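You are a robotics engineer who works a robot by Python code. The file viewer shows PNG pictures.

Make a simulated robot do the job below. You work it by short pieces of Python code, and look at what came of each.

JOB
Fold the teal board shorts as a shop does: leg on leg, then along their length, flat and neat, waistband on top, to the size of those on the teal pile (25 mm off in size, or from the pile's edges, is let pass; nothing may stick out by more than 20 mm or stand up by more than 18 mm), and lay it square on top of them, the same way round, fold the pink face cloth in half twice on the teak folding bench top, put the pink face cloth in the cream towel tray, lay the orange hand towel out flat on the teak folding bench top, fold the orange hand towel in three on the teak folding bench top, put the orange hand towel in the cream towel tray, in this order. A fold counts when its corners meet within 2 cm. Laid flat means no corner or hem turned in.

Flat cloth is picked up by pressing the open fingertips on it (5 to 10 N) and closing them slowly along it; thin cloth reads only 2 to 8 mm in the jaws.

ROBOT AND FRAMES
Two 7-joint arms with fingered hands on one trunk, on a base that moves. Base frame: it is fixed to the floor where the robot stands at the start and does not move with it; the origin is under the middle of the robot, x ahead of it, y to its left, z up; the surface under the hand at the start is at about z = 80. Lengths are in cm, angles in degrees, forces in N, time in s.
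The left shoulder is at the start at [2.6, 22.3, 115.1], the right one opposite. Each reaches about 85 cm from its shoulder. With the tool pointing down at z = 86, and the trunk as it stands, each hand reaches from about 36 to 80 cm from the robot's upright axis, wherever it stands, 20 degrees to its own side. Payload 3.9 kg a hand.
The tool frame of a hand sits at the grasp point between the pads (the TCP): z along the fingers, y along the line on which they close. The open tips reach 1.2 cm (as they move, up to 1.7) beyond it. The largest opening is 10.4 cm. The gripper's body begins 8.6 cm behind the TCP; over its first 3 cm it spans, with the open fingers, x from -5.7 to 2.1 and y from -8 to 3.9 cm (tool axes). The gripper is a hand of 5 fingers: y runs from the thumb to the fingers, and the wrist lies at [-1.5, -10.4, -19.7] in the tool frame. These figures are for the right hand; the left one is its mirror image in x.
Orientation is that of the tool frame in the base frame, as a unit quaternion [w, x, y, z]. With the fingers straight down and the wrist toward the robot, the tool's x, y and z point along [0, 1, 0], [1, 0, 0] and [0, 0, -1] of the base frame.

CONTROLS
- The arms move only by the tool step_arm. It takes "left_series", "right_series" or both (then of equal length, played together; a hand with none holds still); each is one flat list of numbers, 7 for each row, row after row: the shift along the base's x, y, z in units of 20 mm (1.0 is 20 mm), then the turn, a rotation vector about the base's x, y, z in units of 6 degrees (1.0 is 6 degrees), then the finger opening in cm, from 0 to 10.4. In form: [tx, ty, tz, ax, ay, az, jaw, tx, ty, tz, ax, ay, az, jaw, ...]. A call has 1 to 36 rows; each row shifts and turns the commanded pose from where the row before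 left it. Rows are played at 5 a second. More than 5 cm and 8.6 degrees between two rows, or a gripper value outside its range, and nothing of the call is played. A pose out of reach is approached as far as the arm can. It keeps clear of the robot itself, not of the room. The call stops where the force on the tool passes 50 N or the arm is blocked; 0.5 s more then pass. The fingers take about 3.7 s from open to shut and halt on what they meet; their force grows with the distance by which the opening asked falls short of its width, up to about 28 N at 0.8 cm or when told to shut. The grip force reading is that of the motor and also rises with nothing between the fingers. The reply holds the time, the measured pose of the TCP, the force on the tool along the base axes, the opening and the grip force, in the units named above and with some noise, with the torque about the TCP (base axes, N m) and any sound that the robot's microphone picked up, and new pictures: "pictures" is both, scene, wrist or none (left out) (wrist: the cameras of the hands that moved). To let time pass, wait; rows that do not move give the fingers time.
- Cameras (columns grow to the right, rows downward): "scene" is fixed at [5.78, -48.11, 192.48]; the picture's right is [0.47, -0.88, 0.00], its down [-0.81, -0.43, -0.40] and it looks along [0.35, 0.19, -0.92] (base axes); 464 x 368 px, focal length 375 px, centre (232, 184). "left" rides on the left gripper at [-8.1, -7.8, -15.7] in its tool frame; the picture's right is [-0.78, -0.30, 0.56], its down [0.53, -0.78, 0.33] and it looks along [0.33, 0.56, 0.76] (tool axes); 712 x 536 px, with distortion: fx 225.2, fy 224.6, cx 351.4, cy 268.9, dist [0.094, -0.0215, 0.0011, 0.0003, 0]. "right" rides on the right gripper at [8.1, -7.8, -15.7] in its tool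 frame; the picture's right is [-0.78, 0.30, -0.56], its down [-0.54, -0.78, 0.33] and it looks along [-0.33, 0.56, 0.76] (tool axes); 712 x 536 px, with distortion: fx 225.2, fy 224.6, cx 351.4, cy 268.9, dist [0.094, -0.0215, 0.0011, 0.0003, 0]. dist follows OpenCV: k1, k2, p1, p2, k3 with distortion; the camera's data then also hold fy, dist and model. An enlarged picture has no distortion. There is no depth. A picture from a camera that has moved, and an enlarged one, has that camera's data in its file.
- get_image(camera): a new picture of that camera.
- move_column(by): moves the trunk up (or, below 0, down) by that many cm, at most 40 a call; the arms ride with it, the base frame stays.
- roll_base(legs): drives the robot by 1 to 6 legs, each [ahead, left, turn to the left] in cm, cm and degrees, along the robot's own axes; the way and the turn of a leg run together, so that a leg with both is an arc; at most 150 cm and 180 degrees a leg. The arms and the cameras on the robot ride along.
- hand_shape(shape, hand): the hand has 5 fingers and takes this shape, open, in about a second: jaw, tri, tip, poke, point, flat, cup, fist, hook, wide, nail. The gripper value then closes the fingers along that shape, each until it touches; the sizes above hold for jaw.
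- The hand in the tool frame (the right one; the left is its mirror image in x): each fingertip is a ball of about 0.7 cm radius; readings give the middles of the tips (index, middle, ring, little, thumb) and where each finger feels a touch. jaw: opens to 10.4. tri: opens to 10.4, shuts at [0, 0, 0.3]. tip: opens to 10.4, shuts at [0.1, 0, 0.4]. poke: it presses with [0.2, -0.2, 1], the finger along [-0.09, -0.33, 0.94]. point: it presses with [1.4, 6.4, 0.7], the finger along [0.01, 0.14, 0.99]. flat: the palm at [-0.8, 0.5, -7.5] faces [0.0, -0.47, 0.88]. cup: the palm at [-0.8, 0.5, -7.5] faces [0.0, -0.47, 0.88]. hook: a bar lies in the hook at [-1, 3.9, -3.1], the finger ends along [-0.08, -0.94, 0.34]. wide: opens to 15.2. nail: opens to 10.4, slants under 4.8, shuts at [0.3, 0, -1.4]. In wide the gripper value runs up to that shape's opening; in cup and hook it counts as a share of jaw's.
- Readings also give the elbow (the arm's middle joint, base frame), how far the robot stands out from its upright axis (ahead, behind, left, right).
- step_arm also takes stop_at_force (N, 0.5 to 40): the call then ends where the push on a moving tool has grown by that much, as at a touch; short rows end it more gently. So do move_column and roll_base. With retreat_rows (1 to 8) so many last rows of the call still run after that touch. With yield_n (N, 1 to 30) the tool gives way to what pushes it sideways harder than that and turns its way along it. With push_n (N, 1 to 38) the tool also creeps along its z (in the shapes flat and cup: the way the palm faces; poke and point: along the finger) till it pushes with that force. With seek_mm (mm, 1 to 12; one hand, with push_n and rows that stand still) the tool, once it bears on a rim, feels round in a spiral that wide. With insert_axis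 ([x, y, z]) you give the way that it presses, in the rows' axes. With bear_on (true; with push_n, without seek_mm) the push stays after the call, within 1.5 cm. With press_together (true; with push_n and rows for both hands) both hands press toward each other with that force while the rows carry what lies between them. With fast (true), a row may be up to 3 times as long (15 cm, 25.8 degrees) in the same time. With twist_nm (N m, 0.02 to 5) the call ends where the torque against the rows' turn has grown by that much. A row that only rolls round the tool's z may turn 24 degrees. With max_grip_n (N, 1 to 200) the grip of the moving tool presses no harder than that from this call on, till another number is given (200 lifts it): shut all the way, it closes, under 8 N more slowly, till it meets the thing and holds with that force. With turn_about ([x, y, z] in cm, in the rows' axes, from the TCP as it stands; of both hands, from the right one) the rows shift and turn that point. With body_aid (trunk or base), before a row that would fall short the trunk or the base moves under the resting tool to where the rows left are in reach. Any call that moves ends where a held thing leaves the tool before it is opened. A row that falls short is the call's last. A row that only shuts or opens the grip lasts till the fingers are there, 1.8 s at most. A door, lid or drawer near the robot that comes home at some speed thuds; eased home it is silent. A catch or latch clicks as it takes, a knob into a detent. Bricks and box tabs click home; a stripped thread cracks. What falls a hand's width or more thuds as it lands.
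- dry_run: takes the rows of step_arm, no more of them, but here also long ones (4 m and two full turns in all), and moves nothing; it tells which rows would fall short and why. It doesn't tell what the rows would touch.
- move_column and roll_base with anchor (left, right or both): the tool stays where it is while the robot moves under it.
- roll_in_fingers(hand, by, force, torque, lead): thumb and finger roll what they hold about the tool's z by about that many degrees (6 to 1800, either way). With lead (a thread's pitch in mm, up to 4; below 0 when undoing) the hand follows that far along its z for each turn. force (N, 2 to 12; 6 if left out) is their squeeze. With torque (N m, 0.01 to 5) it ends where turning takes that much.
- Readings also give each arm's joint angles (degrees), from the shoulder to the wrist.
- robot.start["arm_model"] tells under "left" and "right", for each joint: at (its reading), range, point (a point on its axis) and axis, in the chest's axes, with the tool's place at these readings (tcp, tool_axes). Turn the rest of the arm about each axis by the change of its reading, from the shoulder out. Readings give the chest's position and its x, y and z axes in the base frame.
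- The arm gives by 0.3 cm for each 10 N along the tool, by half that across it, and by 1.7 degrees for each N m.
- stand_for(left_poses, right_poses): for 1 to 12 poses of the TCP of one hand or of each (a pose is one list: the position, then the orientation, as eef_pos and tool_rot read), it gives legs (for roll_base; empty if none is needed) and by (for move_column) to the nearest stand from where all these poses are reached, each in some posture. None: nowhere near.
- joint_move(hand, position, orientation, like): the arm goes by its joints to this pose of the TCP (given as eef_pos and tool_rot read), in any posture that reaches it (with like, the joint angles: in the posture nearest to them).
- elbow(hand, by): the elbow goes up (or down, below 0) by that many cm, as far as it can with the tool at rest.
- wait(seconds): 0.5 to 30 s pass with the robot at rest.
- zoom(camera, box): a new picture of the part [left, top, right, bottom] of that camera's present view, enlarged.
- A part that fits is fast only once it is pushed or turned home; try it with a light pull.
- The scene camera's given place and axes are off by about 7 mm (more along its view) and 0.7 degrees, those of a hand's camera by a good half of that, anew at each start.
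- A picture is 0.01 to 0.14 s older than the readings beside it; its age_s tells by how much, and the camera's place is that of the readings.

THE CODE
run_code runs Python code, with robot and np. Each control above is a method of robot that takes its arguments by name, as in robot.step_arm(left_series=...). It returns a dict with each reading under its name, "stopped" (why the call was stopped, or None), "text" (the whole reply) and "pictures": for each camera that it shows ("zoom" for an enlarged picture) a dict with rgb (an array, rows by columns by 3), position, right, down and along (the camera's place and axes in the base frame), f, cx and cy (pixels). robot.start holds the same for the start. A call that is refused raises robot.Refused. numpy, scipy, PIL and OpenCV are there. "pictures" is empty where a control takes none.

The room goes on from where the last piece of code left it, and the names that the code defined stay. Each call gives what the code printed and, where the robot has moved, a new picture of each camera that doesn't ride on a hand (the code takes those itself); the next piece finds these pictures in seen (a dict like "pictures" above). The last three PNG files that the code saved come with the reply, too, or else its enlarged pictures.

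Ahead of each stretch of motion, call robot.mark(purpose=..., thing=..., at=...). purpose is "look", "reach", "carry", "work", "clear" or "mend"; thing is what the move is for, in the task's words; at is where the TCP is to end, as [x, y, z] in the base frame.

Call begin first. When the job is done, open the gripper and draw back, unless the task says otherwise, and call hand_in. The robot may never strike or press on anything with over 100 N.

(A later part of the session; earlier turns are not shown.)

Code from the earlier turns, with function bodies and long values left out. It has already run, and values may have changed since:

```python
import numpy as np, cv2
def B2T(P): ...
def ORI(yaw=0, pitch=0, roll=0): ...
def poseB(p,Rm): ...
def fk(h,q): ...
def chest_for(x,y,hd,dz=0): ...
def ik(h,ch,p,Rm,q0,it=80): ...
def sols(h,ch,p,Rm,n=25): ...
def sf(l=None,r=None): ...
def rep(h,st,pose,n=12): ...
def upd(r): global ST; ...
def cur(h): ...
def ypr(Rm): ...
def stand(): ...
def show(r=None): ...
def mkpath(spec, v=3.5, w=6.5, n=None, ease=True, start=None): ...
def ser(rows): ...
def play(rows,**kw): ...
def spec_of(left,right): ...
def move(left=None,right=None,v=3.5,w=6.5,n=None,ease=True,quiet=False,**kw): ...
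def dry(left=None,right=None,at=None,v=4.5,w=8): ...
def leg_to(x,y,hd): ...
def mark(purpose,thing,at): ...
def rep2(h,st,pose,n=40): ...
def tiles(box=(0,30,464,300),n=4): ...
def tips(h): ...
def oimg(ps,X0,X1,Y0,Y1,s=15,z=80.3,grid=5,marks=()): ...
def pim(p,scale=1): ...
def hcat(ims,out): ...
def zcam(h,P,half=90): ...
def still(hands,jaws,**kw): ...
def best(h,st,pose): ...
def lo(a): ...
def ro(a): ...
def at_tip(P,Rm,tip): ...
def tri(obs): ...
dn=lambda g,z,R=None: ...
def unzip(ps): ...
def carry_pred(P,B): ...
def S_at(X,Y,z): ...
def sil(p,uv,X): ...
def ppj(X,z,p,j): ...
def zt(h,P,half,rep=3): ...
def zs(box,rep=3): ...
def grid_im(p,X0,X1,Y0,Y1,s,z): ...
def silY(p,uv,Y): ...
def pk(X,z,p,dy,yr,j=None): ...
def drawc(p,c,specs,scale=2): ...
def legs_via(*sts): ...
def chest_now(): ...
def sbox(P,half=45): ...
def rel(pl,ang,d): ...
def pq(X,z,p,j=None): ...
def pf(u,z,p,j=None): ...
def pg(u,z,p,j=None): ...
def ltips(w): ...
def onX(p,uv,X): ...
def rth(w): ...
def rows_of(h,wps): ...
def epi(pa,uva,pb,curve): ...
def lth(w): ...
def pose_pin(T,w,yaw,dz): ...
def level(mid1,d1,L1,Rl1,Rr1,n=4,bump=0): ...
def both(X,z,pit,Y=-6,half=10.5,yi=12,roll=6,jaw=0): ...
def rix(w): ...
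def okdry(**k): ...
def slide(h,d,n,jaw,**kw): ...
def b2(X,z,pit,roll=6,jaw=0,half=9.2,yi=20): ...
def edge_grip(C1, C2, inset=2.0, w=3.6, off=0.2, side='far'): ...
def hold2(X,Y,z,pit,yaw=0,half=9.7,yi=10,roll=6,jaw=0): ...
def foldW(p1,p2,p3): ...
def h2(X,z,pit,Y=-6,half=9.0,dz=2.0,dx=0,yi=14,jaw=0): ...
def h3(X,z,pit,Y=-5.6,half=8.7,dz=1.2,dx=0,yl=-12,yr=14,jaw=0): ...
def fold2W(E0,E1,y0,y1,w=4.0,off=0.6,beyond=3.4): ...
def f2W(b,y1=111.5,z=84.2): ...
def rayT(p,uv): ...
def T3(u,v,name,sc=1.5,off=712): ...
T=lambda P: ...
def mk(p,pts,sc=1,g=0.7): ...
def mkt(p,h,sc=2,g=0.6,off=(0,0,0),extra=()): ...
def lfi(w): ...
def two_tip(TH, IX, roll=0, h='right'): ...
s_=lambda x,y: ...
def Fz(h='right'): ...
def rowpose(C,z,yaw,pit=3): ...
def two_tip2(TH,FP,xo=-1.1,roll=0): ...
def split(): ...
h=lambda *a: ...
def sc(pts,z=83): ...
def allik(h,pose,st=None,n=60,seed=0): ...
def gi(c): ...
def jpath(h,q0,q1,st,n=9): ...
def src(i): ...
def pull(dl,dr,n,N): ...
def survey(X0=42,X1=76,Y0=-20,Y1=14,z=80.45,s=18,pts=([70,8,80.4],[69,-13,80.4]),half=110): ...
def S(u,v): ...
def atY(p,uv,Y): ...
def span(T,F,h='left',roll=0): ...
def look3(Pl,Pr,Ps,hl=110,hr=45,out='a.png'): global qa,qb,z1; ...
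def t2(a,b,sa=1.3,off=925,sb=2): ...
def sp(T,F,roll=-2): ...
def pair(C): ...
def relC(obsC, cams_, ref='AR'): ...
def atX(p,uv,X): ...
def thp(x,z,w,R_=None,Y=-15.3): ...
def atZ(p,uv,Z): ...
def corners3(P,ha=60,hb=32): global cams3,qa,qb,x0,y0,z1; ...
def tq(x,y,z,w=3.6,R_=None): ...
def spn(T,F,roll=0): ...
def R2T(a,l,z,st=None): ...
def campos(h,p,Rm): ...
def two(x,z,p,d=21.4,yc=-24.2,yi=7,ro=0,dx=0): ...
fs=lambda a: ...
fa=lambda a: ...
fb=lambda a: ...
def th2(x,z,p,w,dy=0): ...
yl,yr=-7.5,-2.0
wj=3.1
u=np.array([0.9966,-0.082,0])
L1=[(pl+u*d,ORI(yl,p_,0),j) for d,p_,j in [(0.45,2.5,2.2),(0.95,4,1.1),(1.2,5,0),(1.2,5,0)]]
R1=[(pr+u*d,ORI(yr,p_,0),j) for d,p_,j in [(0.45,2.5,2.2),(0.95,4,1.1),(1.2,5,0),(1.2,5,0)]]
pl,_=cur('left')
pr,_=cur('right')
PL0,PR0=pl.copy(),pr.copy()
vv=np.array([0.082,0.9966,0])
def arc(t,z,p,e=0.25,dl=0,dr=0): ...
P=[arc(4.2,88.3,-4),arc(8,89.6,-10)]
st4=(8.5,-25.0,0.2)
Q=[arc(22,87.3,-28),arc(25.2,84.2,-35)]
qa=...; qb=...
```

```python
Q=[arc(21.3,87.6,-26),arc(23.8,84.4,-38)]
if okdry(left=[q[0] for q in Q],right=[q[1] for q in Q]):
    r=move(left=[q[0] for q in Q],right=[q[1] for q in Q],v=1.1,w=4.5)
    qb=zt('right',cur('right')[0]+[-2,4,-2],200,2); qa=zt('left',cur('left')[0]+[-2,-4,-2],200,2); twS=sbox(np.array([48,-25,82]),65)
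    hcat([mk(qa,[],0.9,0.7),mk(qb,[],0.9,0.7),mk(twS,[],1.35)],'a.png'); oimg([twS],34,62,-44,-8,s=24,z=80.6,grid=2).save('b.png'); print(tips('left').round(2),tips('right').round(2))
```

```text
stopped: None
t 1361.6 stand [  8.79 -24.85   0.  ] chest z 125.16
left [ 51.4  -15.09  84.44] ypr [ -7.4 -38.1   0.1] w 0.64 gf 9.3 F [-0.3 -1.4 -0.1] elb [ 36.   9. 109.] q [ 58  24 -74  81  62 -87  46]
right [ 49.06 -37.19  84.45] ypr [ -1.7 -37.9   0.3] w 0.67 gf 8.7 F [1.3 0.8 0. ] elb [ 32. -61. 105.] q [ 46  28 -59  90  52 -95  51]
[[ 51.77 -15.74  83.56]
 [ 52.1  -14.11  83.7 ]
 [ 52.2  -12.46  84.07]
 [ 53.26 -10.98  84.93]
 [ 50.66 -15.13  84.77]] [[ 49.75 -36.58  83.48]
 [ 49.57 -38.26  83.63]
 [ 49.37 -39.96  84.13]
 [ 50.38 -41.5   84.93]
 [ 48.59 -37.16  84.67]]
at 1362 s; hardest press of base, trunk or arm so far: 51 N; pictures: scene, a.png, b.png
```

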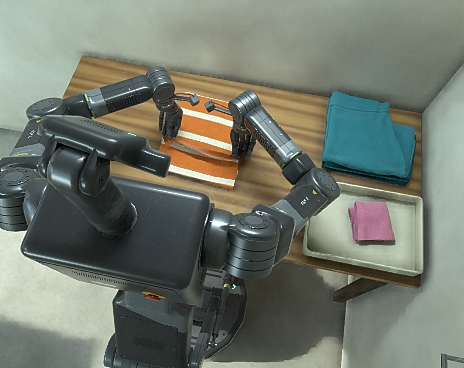

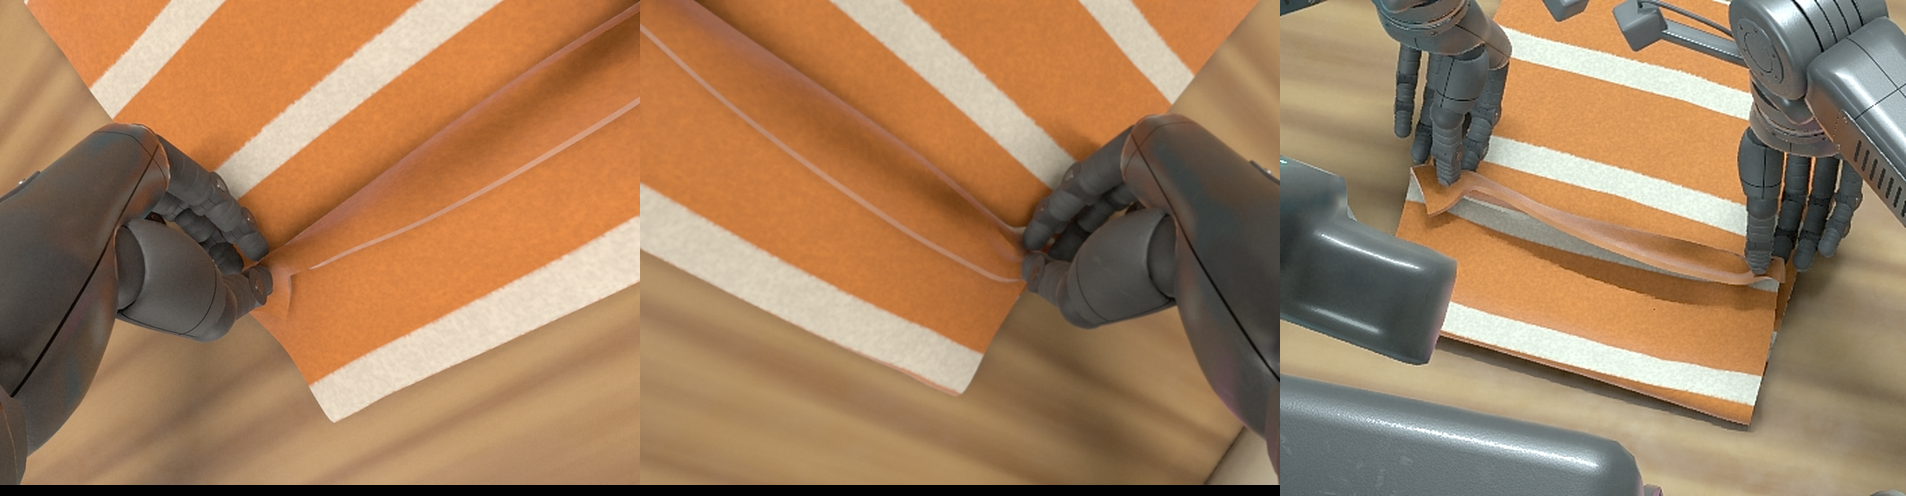

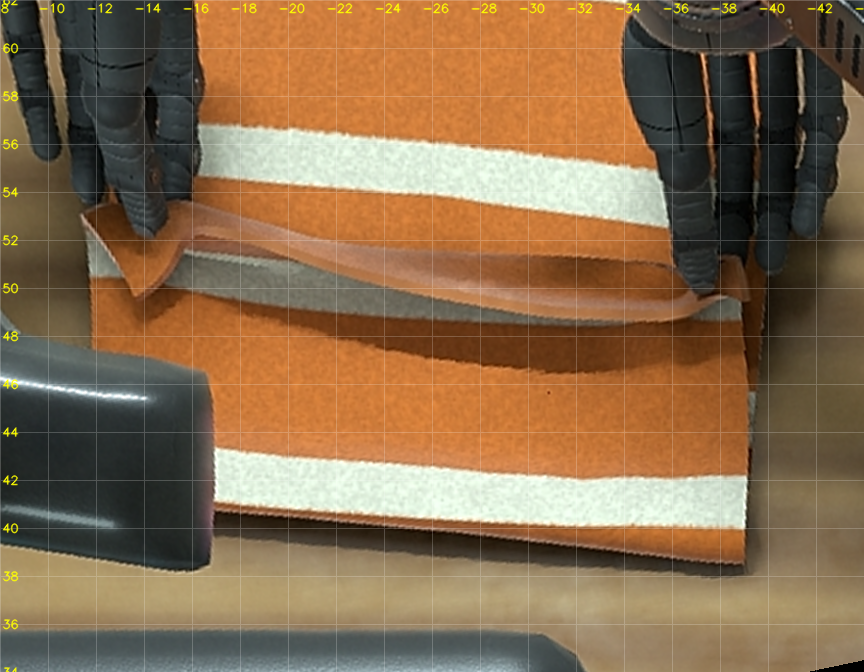

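```python
Q=[arc(20.5,86.6,-32),arc(16.5,87.9,-24,dr=-0.3)]
if okdry(left=[q[0] for q in Q],right=[q[1] for q in Q]):
    r=move(left=[q[0] for q in Q],right=[q[1] for q in Q],v=1.3,w=4.5)
    qb=zt('right',cur('right')[0]+[-2,4,-3],200,2); qa=zt('left',cur('left')[0]+[-2,-4,-3],200,2); twS=sbox(np.array([46,-25,82]),65)
    hcat([mk(qa,[],0.9,0.7),mk(qb,[],0.9,0.7),mk(twS,[],1.35)],'a.png'); oimg([twS],34,62,-44,-8,s=24,z=80.6,grid=2).save('b.png')
```

```text
stopped: None
t 1363.8 stand [  8.79 -24.85   0.  ] chest z 125.18
left [ 44.16 -14.46  87.88] ypr [ -7.5 -24.2  -0.3] w 0.35 gf 9.0 F [-0.2 -1.3 -0.5] elb [ 32.  16. 109.] q [ 54  37 -76 114  49 -88  65]
right [ 41.49 -36.63  87.83] ypr [ -2.2 -24.5   0.1] w 0.67 gf 9.1 F [ 1.1  0.9 -0.6] elb [ 28. -65. 105.] q [ 39  36 -62 120  41 -99  69]
at 1364 s; hardest press of base, trunk or arm so far: 51 N; pictures: scene, a.png, b.png
```

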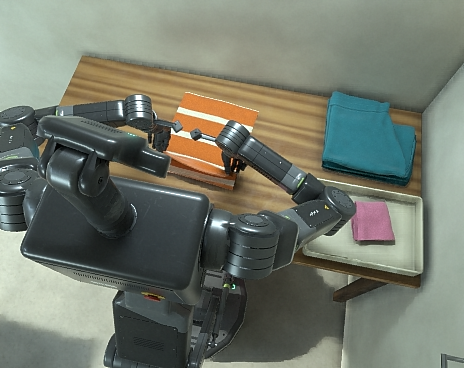

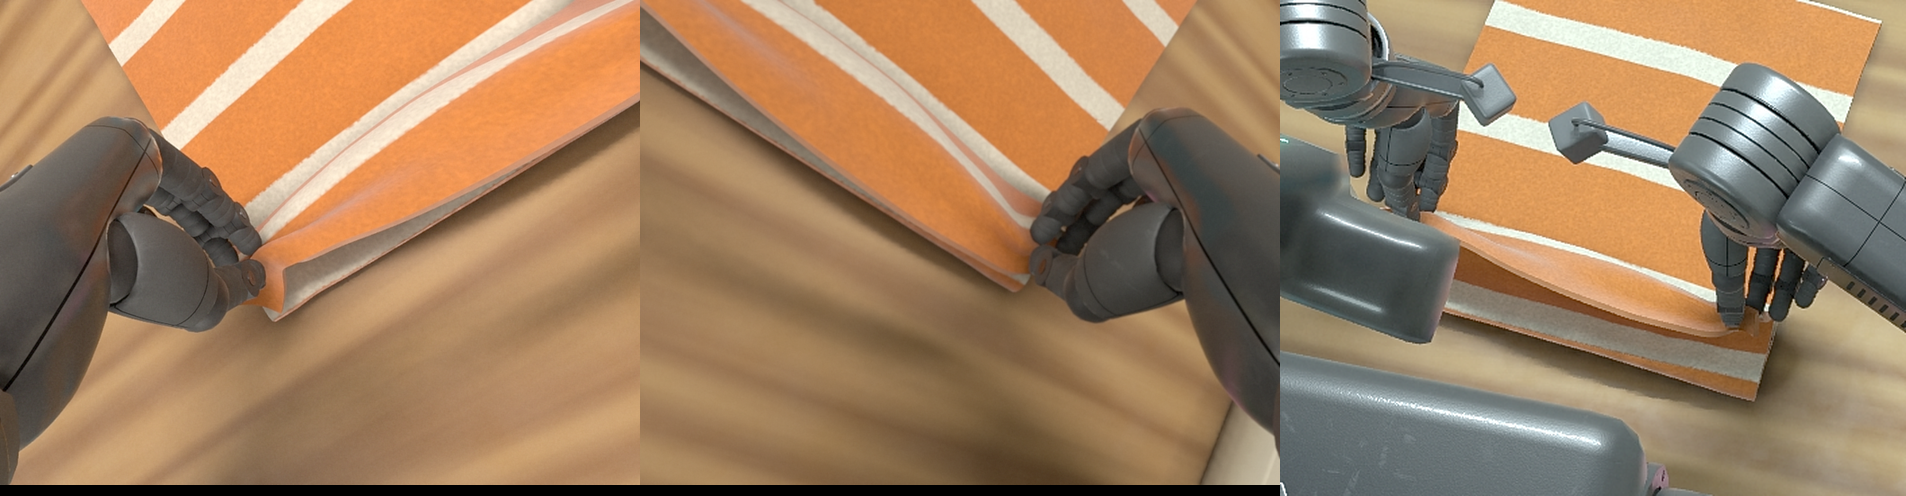

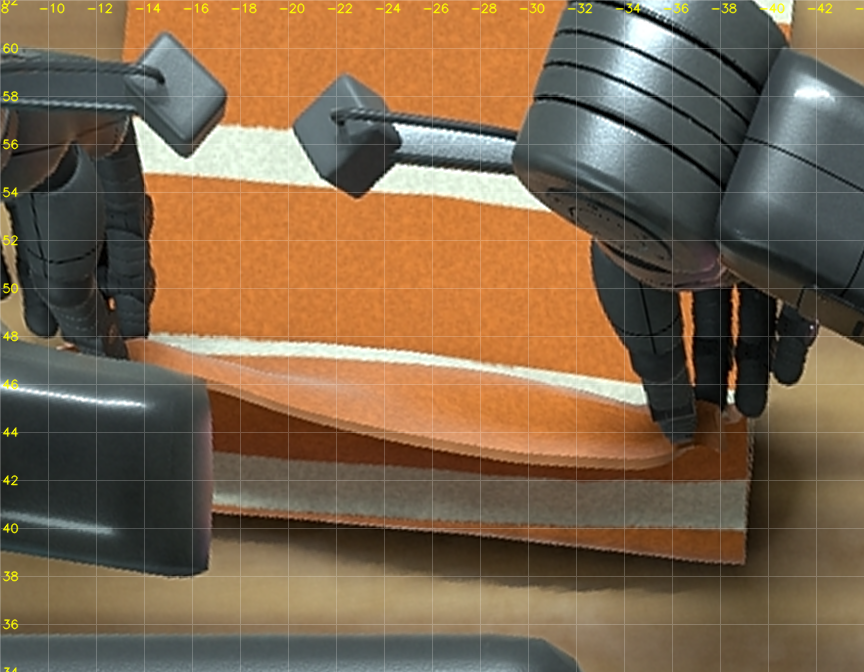

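```python
mark('mend','orange hand towel: reset the first crease',(49.5,-26,84.3))
Q=[arc(14.6,91.2,-18,dr=-0.2),arc(12.3,92.6,-12),arc(9.3,90.6,-10),arc(9.6,89.0,-12),arc(14,88.3,-20),arc(18.2,87.2,-29),arc(21.2,84.8,-38)]
if okdry(left=[q[0] for q in Q],right=[q[1] for q in Q]):
    r=move(left=[q[0] for q in Q],right=[q[1] for q in Q],v=1.3,w=4.5)
    qb=zt('right',cur('right')[0]+[-2,4,-2],200,2); qa=zt('left',cur('left')[0]+[-2,-4,-2],200,2); twS=sbox(np.array([46,-25,82]),65)
    hcat([mk(qa,[],0.9,0.7),mk(qb,[],0.9,0.7),mk(twS,[],1.35)],'a.png'); oimg([twS],34,62,-44,-8,s=24,z=80.6,grid=2).save('b.png'); print(tips('left').round(2),tips('right').round(2))
```

```text
stopped: None
t 1368.9 stand [  8.79 -24.85   0.  ] chest z 125.16
left [ 48.81 -14.84  84.78] ypr [ -7.8 -37.5  -0.1] w 0.32 gf 9.3 F [-0.2 -1.1 -0.2] elb [ 35.  11. 109.] q [ 57  28 -76  89  62 -87  50]
right [ 46.48 -37.01  84.82] ypr [ -2.  -37.7  -0. ] w 0.7 gf 9.2 F [ 1.   0.7 -0.2] elb [ 31. -62. 105.] q [ 44  30 -60  96  52 -97  56]
[[ 49.2  -15.42  83.89]
 [ 49.37 -13.87  84.1 ]
 [ 49.42 -12.24  84.64]
 [ 50.5  -10.72  85.41]
 [ 47.94 -14.81  85.05]] [[ 47.17 -36.4   83.85]
 [ 46.99 -38.08  84.01]
 [ 46.78 -39.78  84.52]
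 [ 47.78 -41.32  85.32]
 [ 45.97 -36.95  85.07]]
at 1369 s; hardest press of base, trunk or arm so far: 51 N; pictures: scene, a.png, b.png
```

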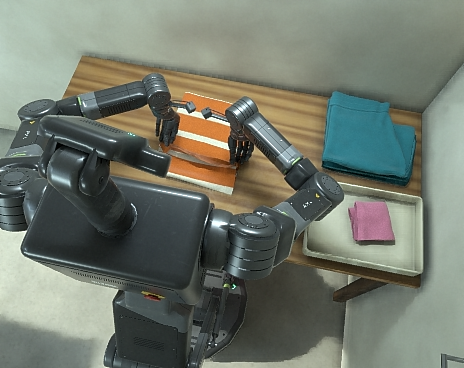

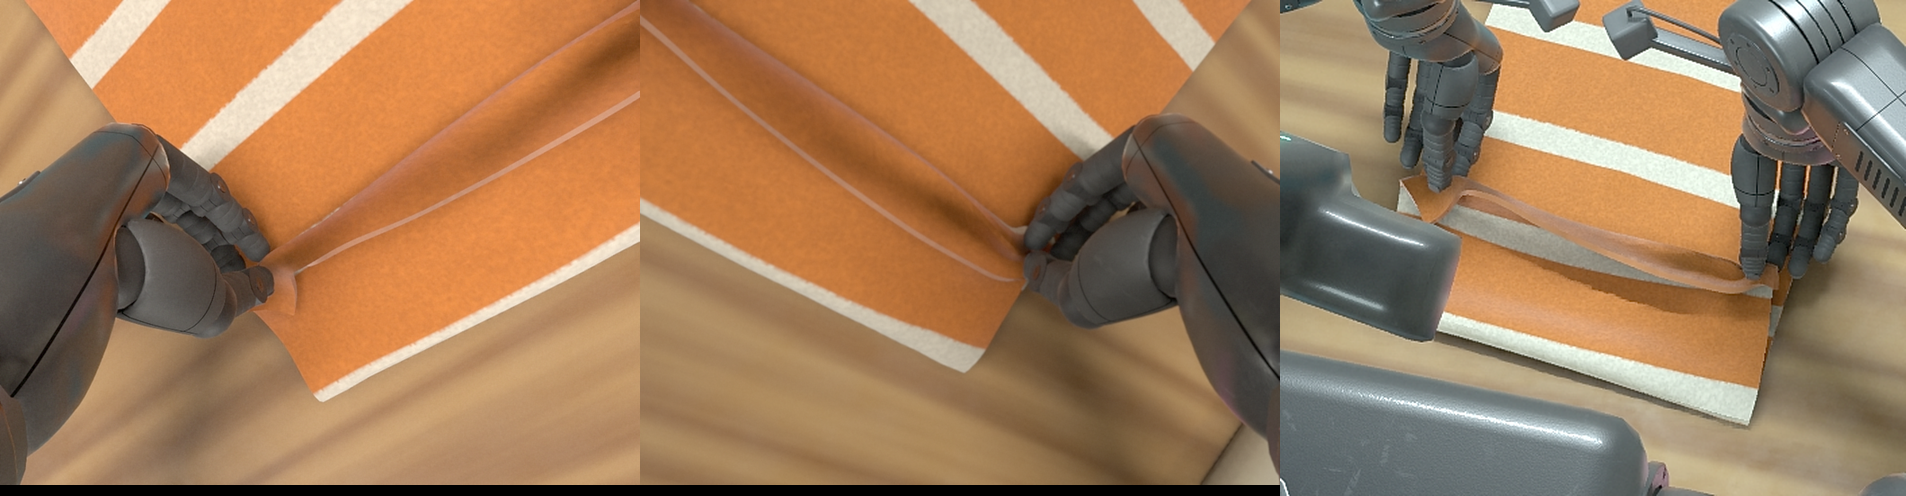

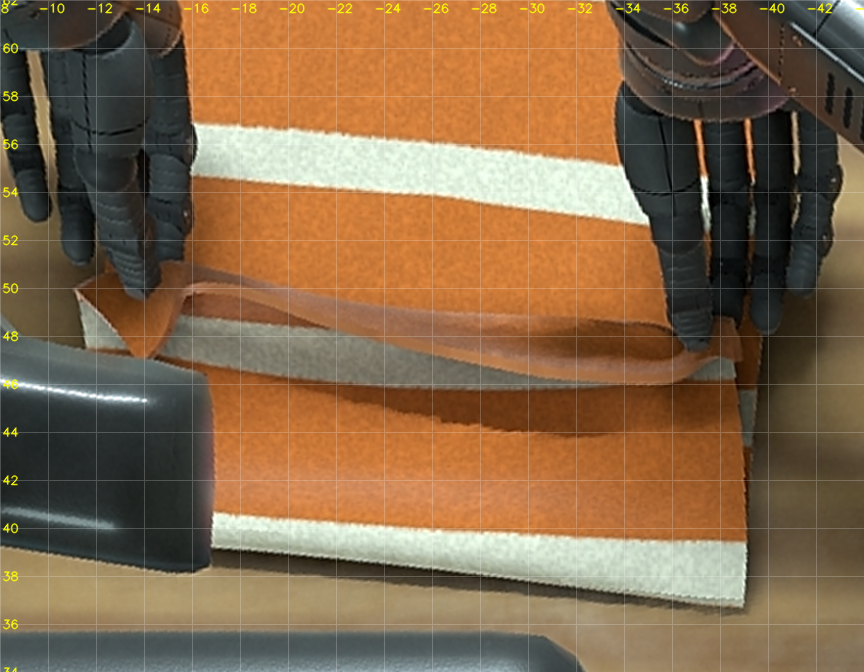

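```python
Q=[arc(22.1,83.3,-42,e=0.4,dl=0.5,dr=-0.1)]
r=move(left=[q[0] for q in Q],right=[q[1] for q in Q],n=4,quiet=True)
pl,Rl_=cur('left'); pr,Rr_=cur('right'); fl=pl+Rl_@lfi(0.5); fr=pr+Rr_@lfi(0.5); print(fl,fr)
mark('clear','orange hand towel: let go of the first fold',(54,-26,88))
L1=[(*at_tip(fl,ORI(yl,p_,0),lfi(w_)),w_) for p_,w_ in [(-42,1.8),(-40,3.6),(-38,5.2)]]
R1=[(*at_tip(fr,ORI(yr,p_,0),lfi(w_)),w_) for p_,w_ in [(-42,1.8),(-40,3.6),(-38,5.2)]]
if okdry(left=L1,right=R1):
    r=move(left=L1,right=R1,n=9,ease=False,quiet=True); r=still(['left','right'],[5.2]*2); show(r)
    qb=zt('right',np.array([48,-33,82]),200,2); qa=zt('left',np.array([50,-19,82]),200,2); twS=sbox(np.array([46,-25,82]),65)
    hcat([mk(qa,[],0.9,0.7),mk(qb,[],0.9,0.7),mk(twS,[],1.35)],'a.png'); oimg([twS],34,62,-44,-8,s=24,z=80.8,grid=2).save('b.png'); print(tips('left').round(2),tips('right').round(2))
```

```text
[ 50.69 -14.86  82.35] [ 47.64 -37.22  82.39]
stopped: None
t 1372.9 stand [  8.79 -24.85   0.  ] chest z 125.18
left [ 48.32 -14.57  84.65] ypr [ -7.  -38.4   0.2] w 5.12 gf 0.1 F [-0.3 -0.4  0. ] elb [ 35.  11. 109.] q [ 57  28 -76  89  62 -88  51]
right [ 45.33 -37.19  84.68] ypr [ -2.1 -38.1  -0.2] w 5.09 gf 0.0 F [ 1.5  0.1 -0.6] elb [ 31. -63. 105.] q [ 44  31 -61  98  53 -96  57]
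[[ 50.58 -15.46  82.29]
 [ 50.78 -13.76  82.26]
 [ 51.16 -12.23  82.54]
 [ 52.32 -10.83  83.46]
 [ 45.61 -14.29  86.51]] [[ 47.65 -36.69  82.35]
 [ 47.65 -38.37  82.31]
 [ 47.8  -40.06  82.65]
 [ 48.62 -41.54  83.45]
 [ 42.58 -37.06  86.51]]
at 1373 s; hardest press of base, trunk or arm so far: 51 N; pictures: scene, a.png, b.png
```

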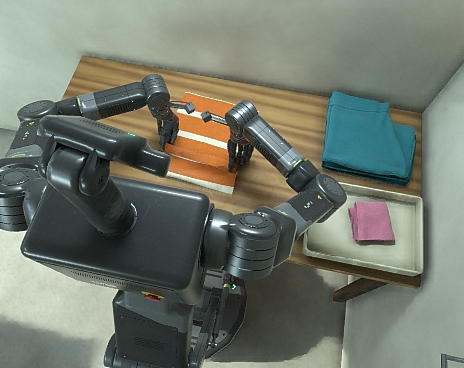

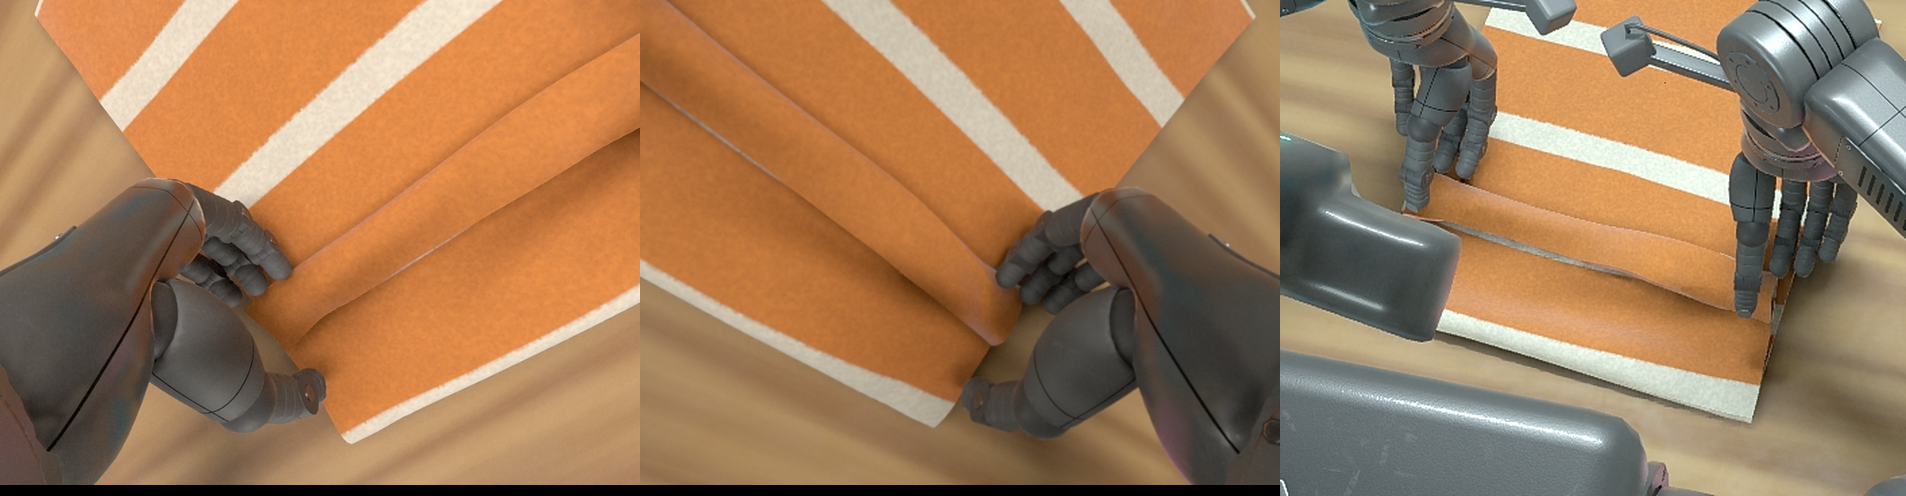

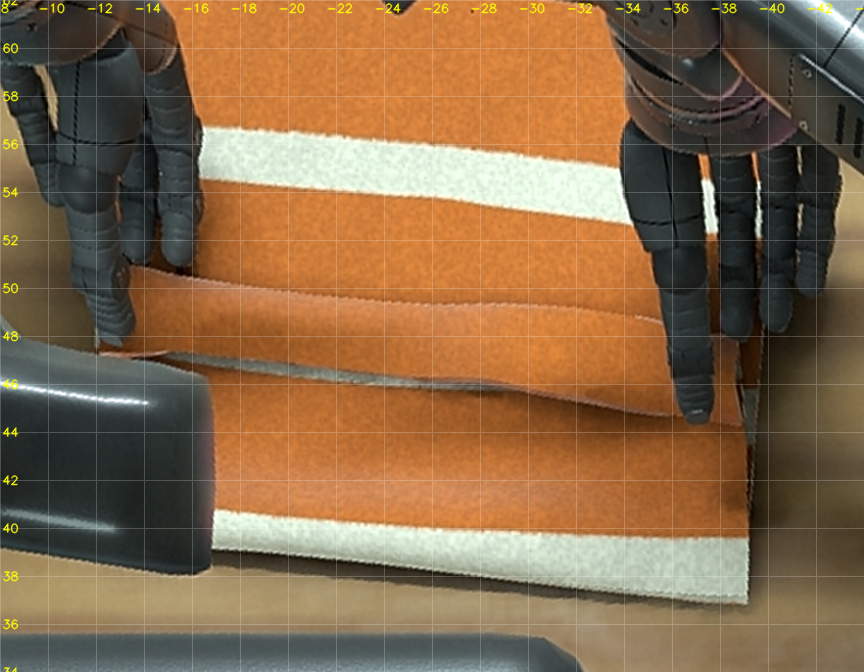

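```python
qa=zt('left',np.array([47,-17,82]),100,3); qb=zt('right',np.array([44.5,-35,82]),100,3)
zl=sbox(np.array([48,-17,82]),39); zr=sbox(np.array([45,-34,82]),39)
hcat([mk(qa,[],1.2,0.6),mk(zl,[],2)],'a.png'); hcat([mk(qb,[],1.2,0.6),mk(zr,[],2)],'b.png')
print(B2T(np.asarray(qa['position'])),B2T(np.asarray(qb['position'])))
```

```text
[ 50.9  -23.08 101.79] [ 49.17 -29.29 101.9 ]
at 1373 s; hardest press of base, trunk or arm so far: 51 N; pictures: a.png, b.png
```

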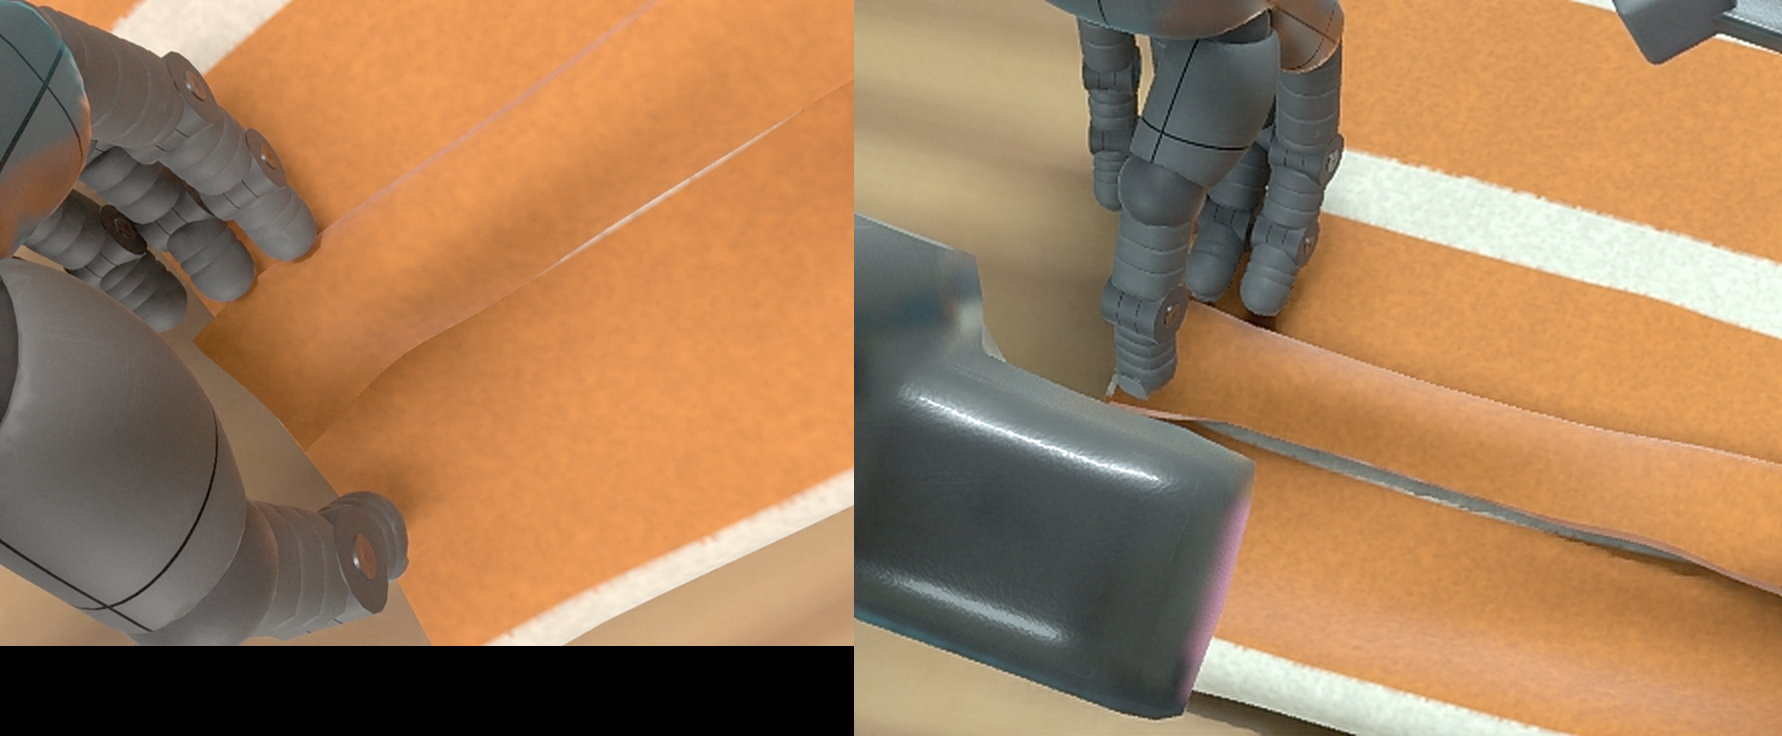

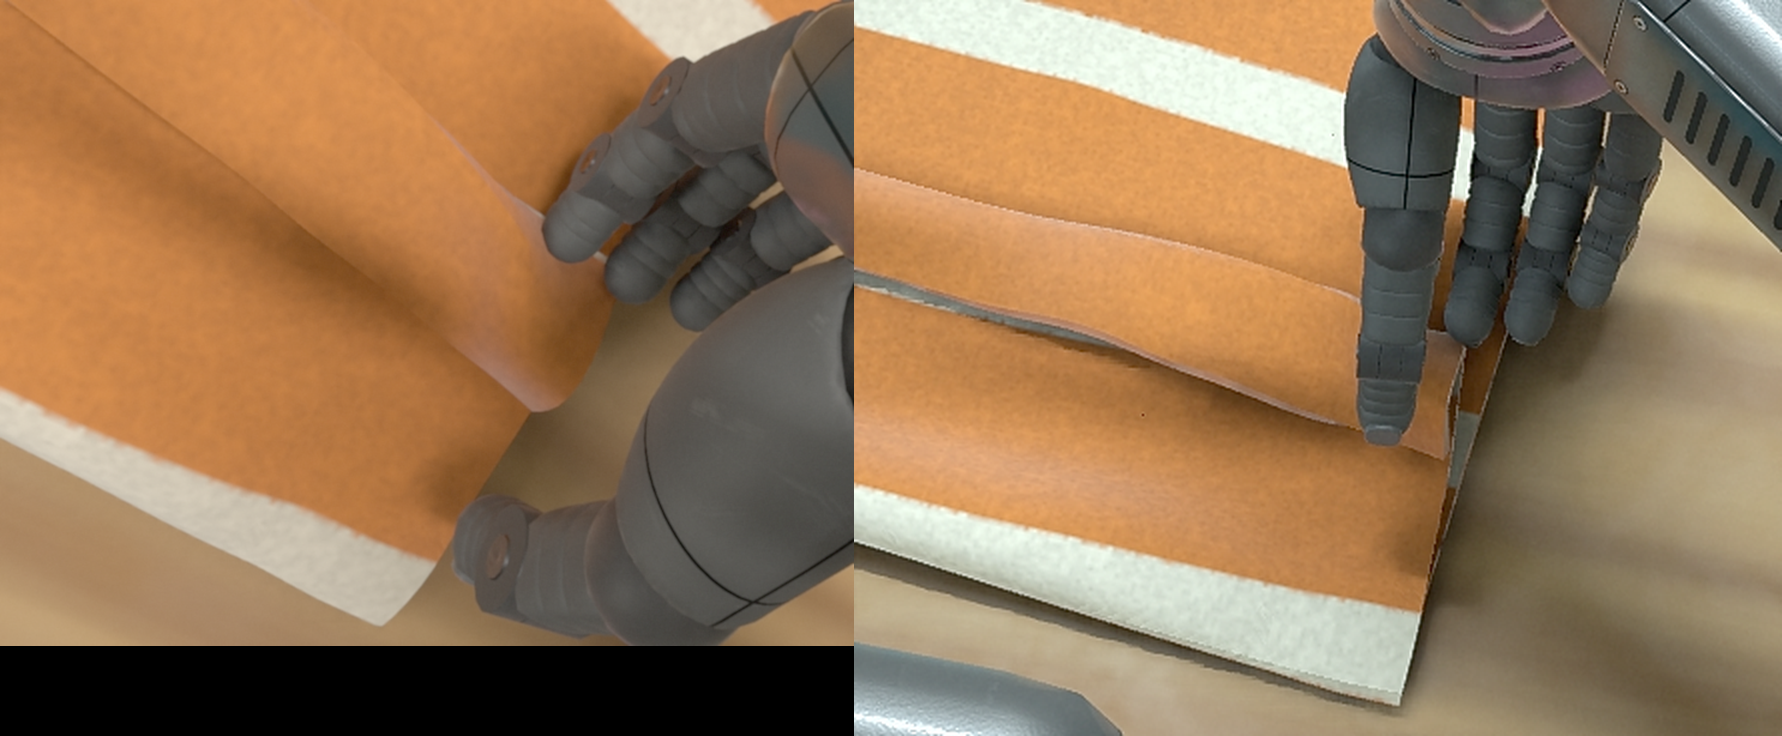

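```python
f1=lambda a:(a[0]/1.2,a[1]/1.2); f2=lambda a:((a[0]-854)/2,a[1]/2)
E=np.array([f2(x) for x in [(1107,400),(1170,415),(1225,420),(1350,456),(1500,505),(1660,548),(1780,592)]])
print('Lc',tri([(qa,f1((306,448))),(zl,f2((1107,400)))]))
for uv in [(345,405),(400,356),(480,310),(560,262),(680,185),(790,120)]: print(epi(qa,f1(uv),zl,E)[:2])
E=np.array([f2(x) for x in [(860,272),(1000,312),(1130,348),(1250,395),(1350,425),(1445,458)]])
print('Rc',tri([(qb,f1((538,412))),(zr,f2((1445,458)))]))
for uv in [(490,378),(430,328),(340,255),(240,178),(120,88)]: print(epi(qb,f1(uv),zr,E)[:2])
print('top layer s=13.4 right',tri([(qb,f1((436,562))),(zr,f2((1419,611)))]))
```

```text
Lc (array([ 46.72, -12.54,  81.97]), [5.3, 2.6])
(array([ 46.85, -13.97,  81.65]), [0.3, 0.1])
(array([ 46.96, -15.74,  81.72]), [0.6, 0.3])
(array([ 46.7 , -17.76,  81.84]), [1.7, 0.8])
(array([ 46.48, -19.72,  81.87]), [0.0, 0.1])
(array([ 46.2 , -22.44,  81.62]), [1.7, 0.7])
(array([ 45.91, -24.63,  81.68]), [0.3, 0.2])
Rc (array([ 44.  , -38.84,  81.3 ]), [3.9, 2.0])
(array([ 44.19, -37.1 ,  81.73]), [0.8, 0.4])
(array([ 44.48, -35.41,  81.52]), [1.0, 0.5])
(array([ 44.87, -32.91,  81.4 ]), [0.5, 0.3])
(array([ 45.28, -30.34,  81.69]), [0.0, 0.1])
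(array([ 45.61, -27.6 ,  81.65]), [0.7, 0.2])
top layer s=13.4 right (array([ 39.55, -39.01,  80.9 ]), [4.5, 2.4])
at 1373 s; hardest press of base, trunk or arm so far: 51 N; pictures: none, as the robot has not moved
```

```python
mark('work','orange hand towel: turn the hem of the first fold over',(58,-26,83))
EL=np.array([47.05,-15.3,0]); ER=np.array([44.4,-36.3,0])
def sw(t,z,p,w=5.2):
    a=EL+u*t; b=ER+u*t; a[2]=b[2]=z
    return (*at_tip(a,ORI(yl,p,0),lth(w)),w),(*at_tip(b,ORI(yr,p,0),rth(w)),w)
Q=[sw(-1.6,84.2,-12),sw(-1.5,81.75,8),sw(-0.2,81.7,8),sw(1.5,82.4,8),sw(3.5,83.1,8)]
if okdry(left=[q[0] for q in Q],right=[q[1] for q in Q]):
    r=move(left=[q[0] for q in Q[:2]],right=[q[1] for q in Q[:2]],v=1.1,w=5.5,max_grip_n=1,quiet=True)
    r=move(left=[q[0] for q in Q[2:]],right=[q[1] for q in Q[2:]],v=0.7,w=5.5)
    qb=zt('right',np.array([49,-33,82]),170,2); qa=zt('left',np.array([51,-19,82]),170,2); twS=sbox(np.array([48,-25,82]),65)
    hcat([mk(qa,[],0.9,0.7),mk(qb,[],0.9,0.7),mk(twS,[],1.35)],'a.png'); print(tips('left')[4],tips('right')[4])
```

```text
stopped: None
t 1377.9 stand [  8.79 -24.85   0.  ] chest z 125.2
left [ 53.89 -15.97  83.81] ypr [-7.5  8.   0.4] w 5.15 gf 0.0 F [-0.1 -0.7  0. ] elb [ 30.  15. 106.] q [ 47  36 -82 108   8 -68  75]
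right [ 51.27 -36.72  83.75] ypr [-2.1  7.9 -0. ] w 5.15 gf 0.0 F [ 0.6  0.7 -0.1] elb [ 26. -65. 103.] q [ 34  37 -70 114   1 -77  76]
[ 50.51 -15.57  83.14] [ 48.04 -36.57  83.04]
at 1378 s; hardest press of base, trunk or arm so far: 51 N; pictures: scene, a.png
```

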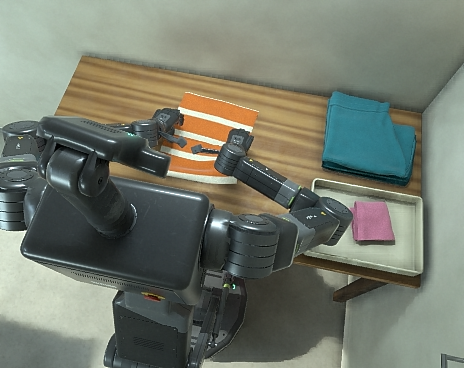

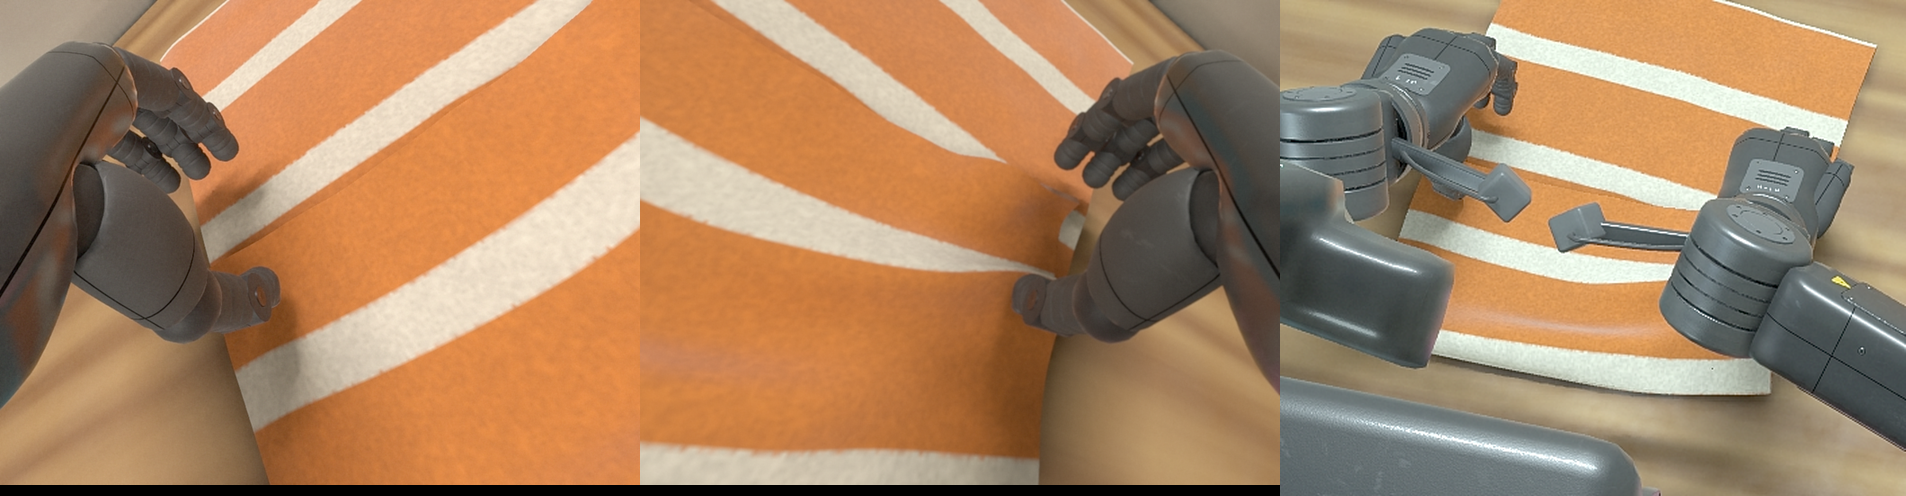

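```python
pl,Rl_=cur('left'); pr,Rr_=cur('right')
r=move(left=[(pl+[0,1.5,5],Rl_,5.2)],right=[(pr+[-1,-1,5.5],Rr_,5.2)],v=1.5)
qb=zt('right',np.array([50,-34,81]),190,2); qa=zt('left',np.array([50,-30,81]),130,2); twS=sbox(np.array([55,-26,81]),72)
hcat([mk(qa,[],0.9,0.7),mk(qb,[],0.9,0.7),mk(twS,[],1.35)],'a.png')
hcat([oimg([twS],34,76,-46,-8,s=16,z=80.6,grid=2),oimg([qb],34,76,-46,-8,s=16,z=80.6,grid=2)],'b.png')
```

```text
stopped: None
t 1379.5 stand [  8.79 -24.85   0.  ] chest z 125.12
left [ 53.93 -14.48  88.79] ypr [-7.5  8.   0.4] w 5.15 gf 0.0 F [-0.1 -0.5 -0.3] elb [ 31.  17. 109.] q [ 51  40 -80 115  14 -72  73]
right [ 50.25 -37.75  89.27] ypr [-2.1  8.1 -0.2] w 5.15 gf 0.1 F [ 1.3  0.5 -0.4] elb [ 26. -67. 105.] q [ 38  40 -68 123   7 -84  74]
at 1379 s; hardest press of base, trunk or arm so far: 51 N; pictures: scene, a.png, b.png
```

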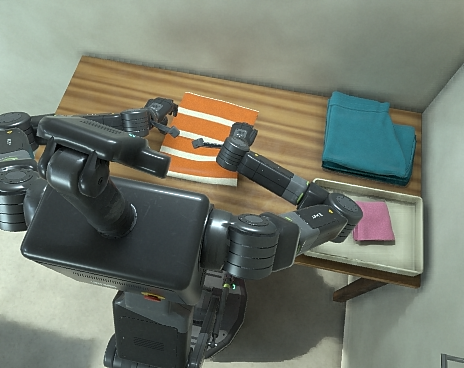

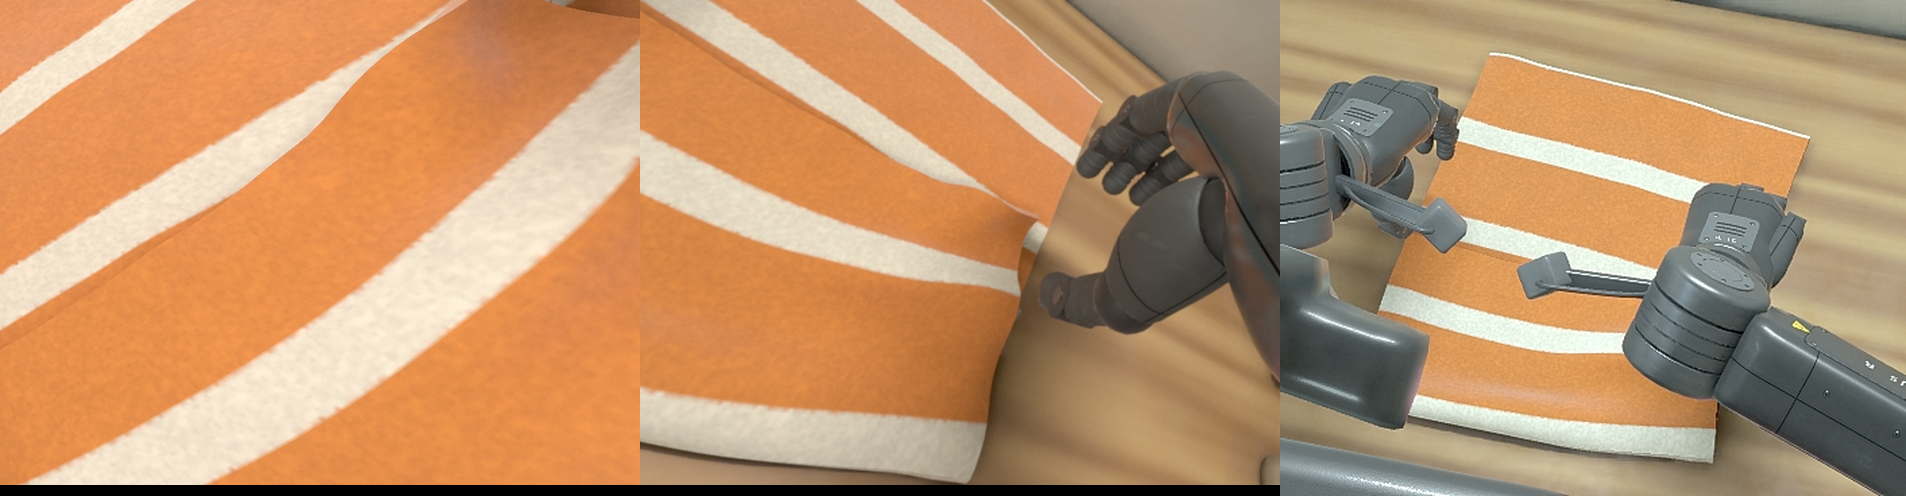

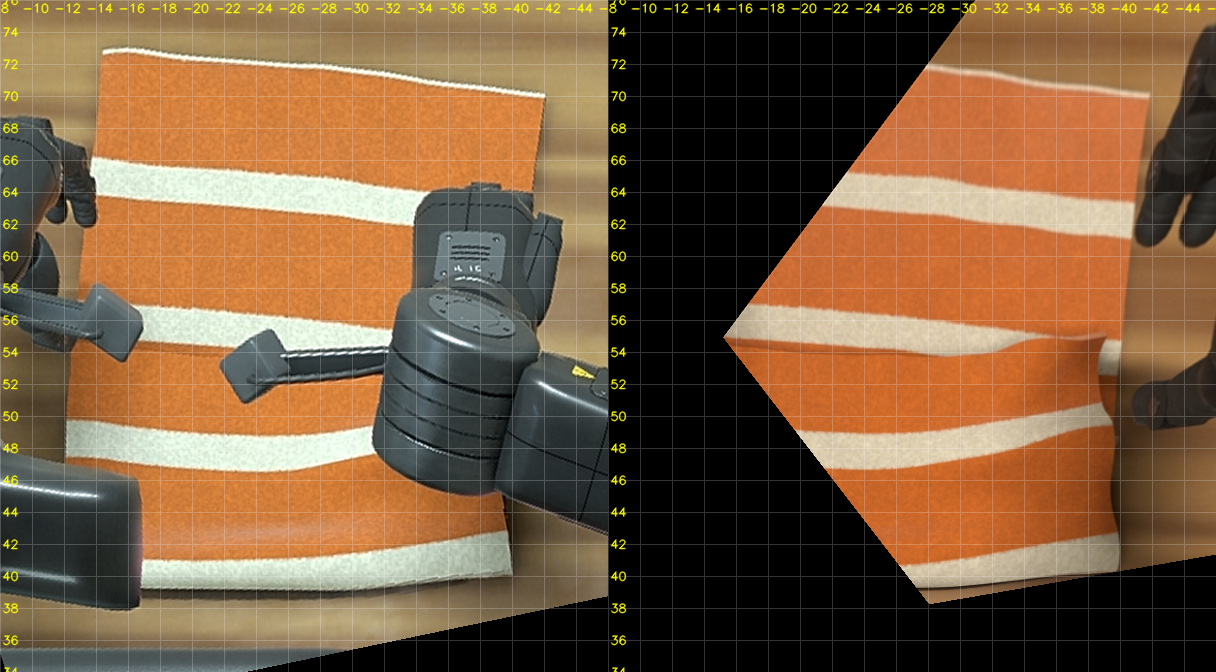

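```python
mark('mend','orange hand towel: draw the ruck out at the right end of the crease',(39.5,-36,81.7))
RRs=ORI(0,3,0)
R1=[((45,-36.8,86.5),ORI(0,5,0),2.0),((42.9,-36.3,83.6),RRs,0.5),((42.8,-36.3,82.1),RRs,0.5)]
if okdry(right=R1):
    r=move(right=R1,v=1.4,quiet=True); r=still(['right'],[0.5]*2,push_n=4.5)
    r=slide('right',(-3.4,0.5,0),6,0.5,push_n=4.5); show(r)
    qb=zt('right',np.array([46,-34,81]),190,2); qa=zt('left',np.array([48,-31,81]),130,2); twS=sbox(np.array([55,-26,81]),72)
    hcat([mk(qa,[],0.9,0.7),mk(qb,[],0.9,0.7),mk(twS,[],1.35)],'a.png')
    hcat([oimg([twS],34,76,-46,-8,s=16,z=80.6,grid=2),oimg([qa],34,76,-46,-8,s=16,z=80.8,grid=2)],'b.png')
```

```text
stopped: None
t 1384.7 stand [  8.79 -24.85   0.  ] chest z 125.2
left [ 53.88 -14.48  88.78] ypr [-7.5  8.   0.4] w 5.15 gf 0.0 F [-0.1 -0.6 -0.3] elb [ 31.  17. 109.] q [ 51  40 -80 115  14 -72  73]
right [ 39.61 -35.8   81.75] ypr [-0.1  3.4  0.1] w 0.48 gf 1.0 F [3.8 0.8 5.3] elb [ 21. -67. 101.] q [ 24  40 -76 127  -7 -84  80]
at 1385 s; hardest press of base, trunk or arm so far: 51 N; pictures: scene, a.png, b.png
```

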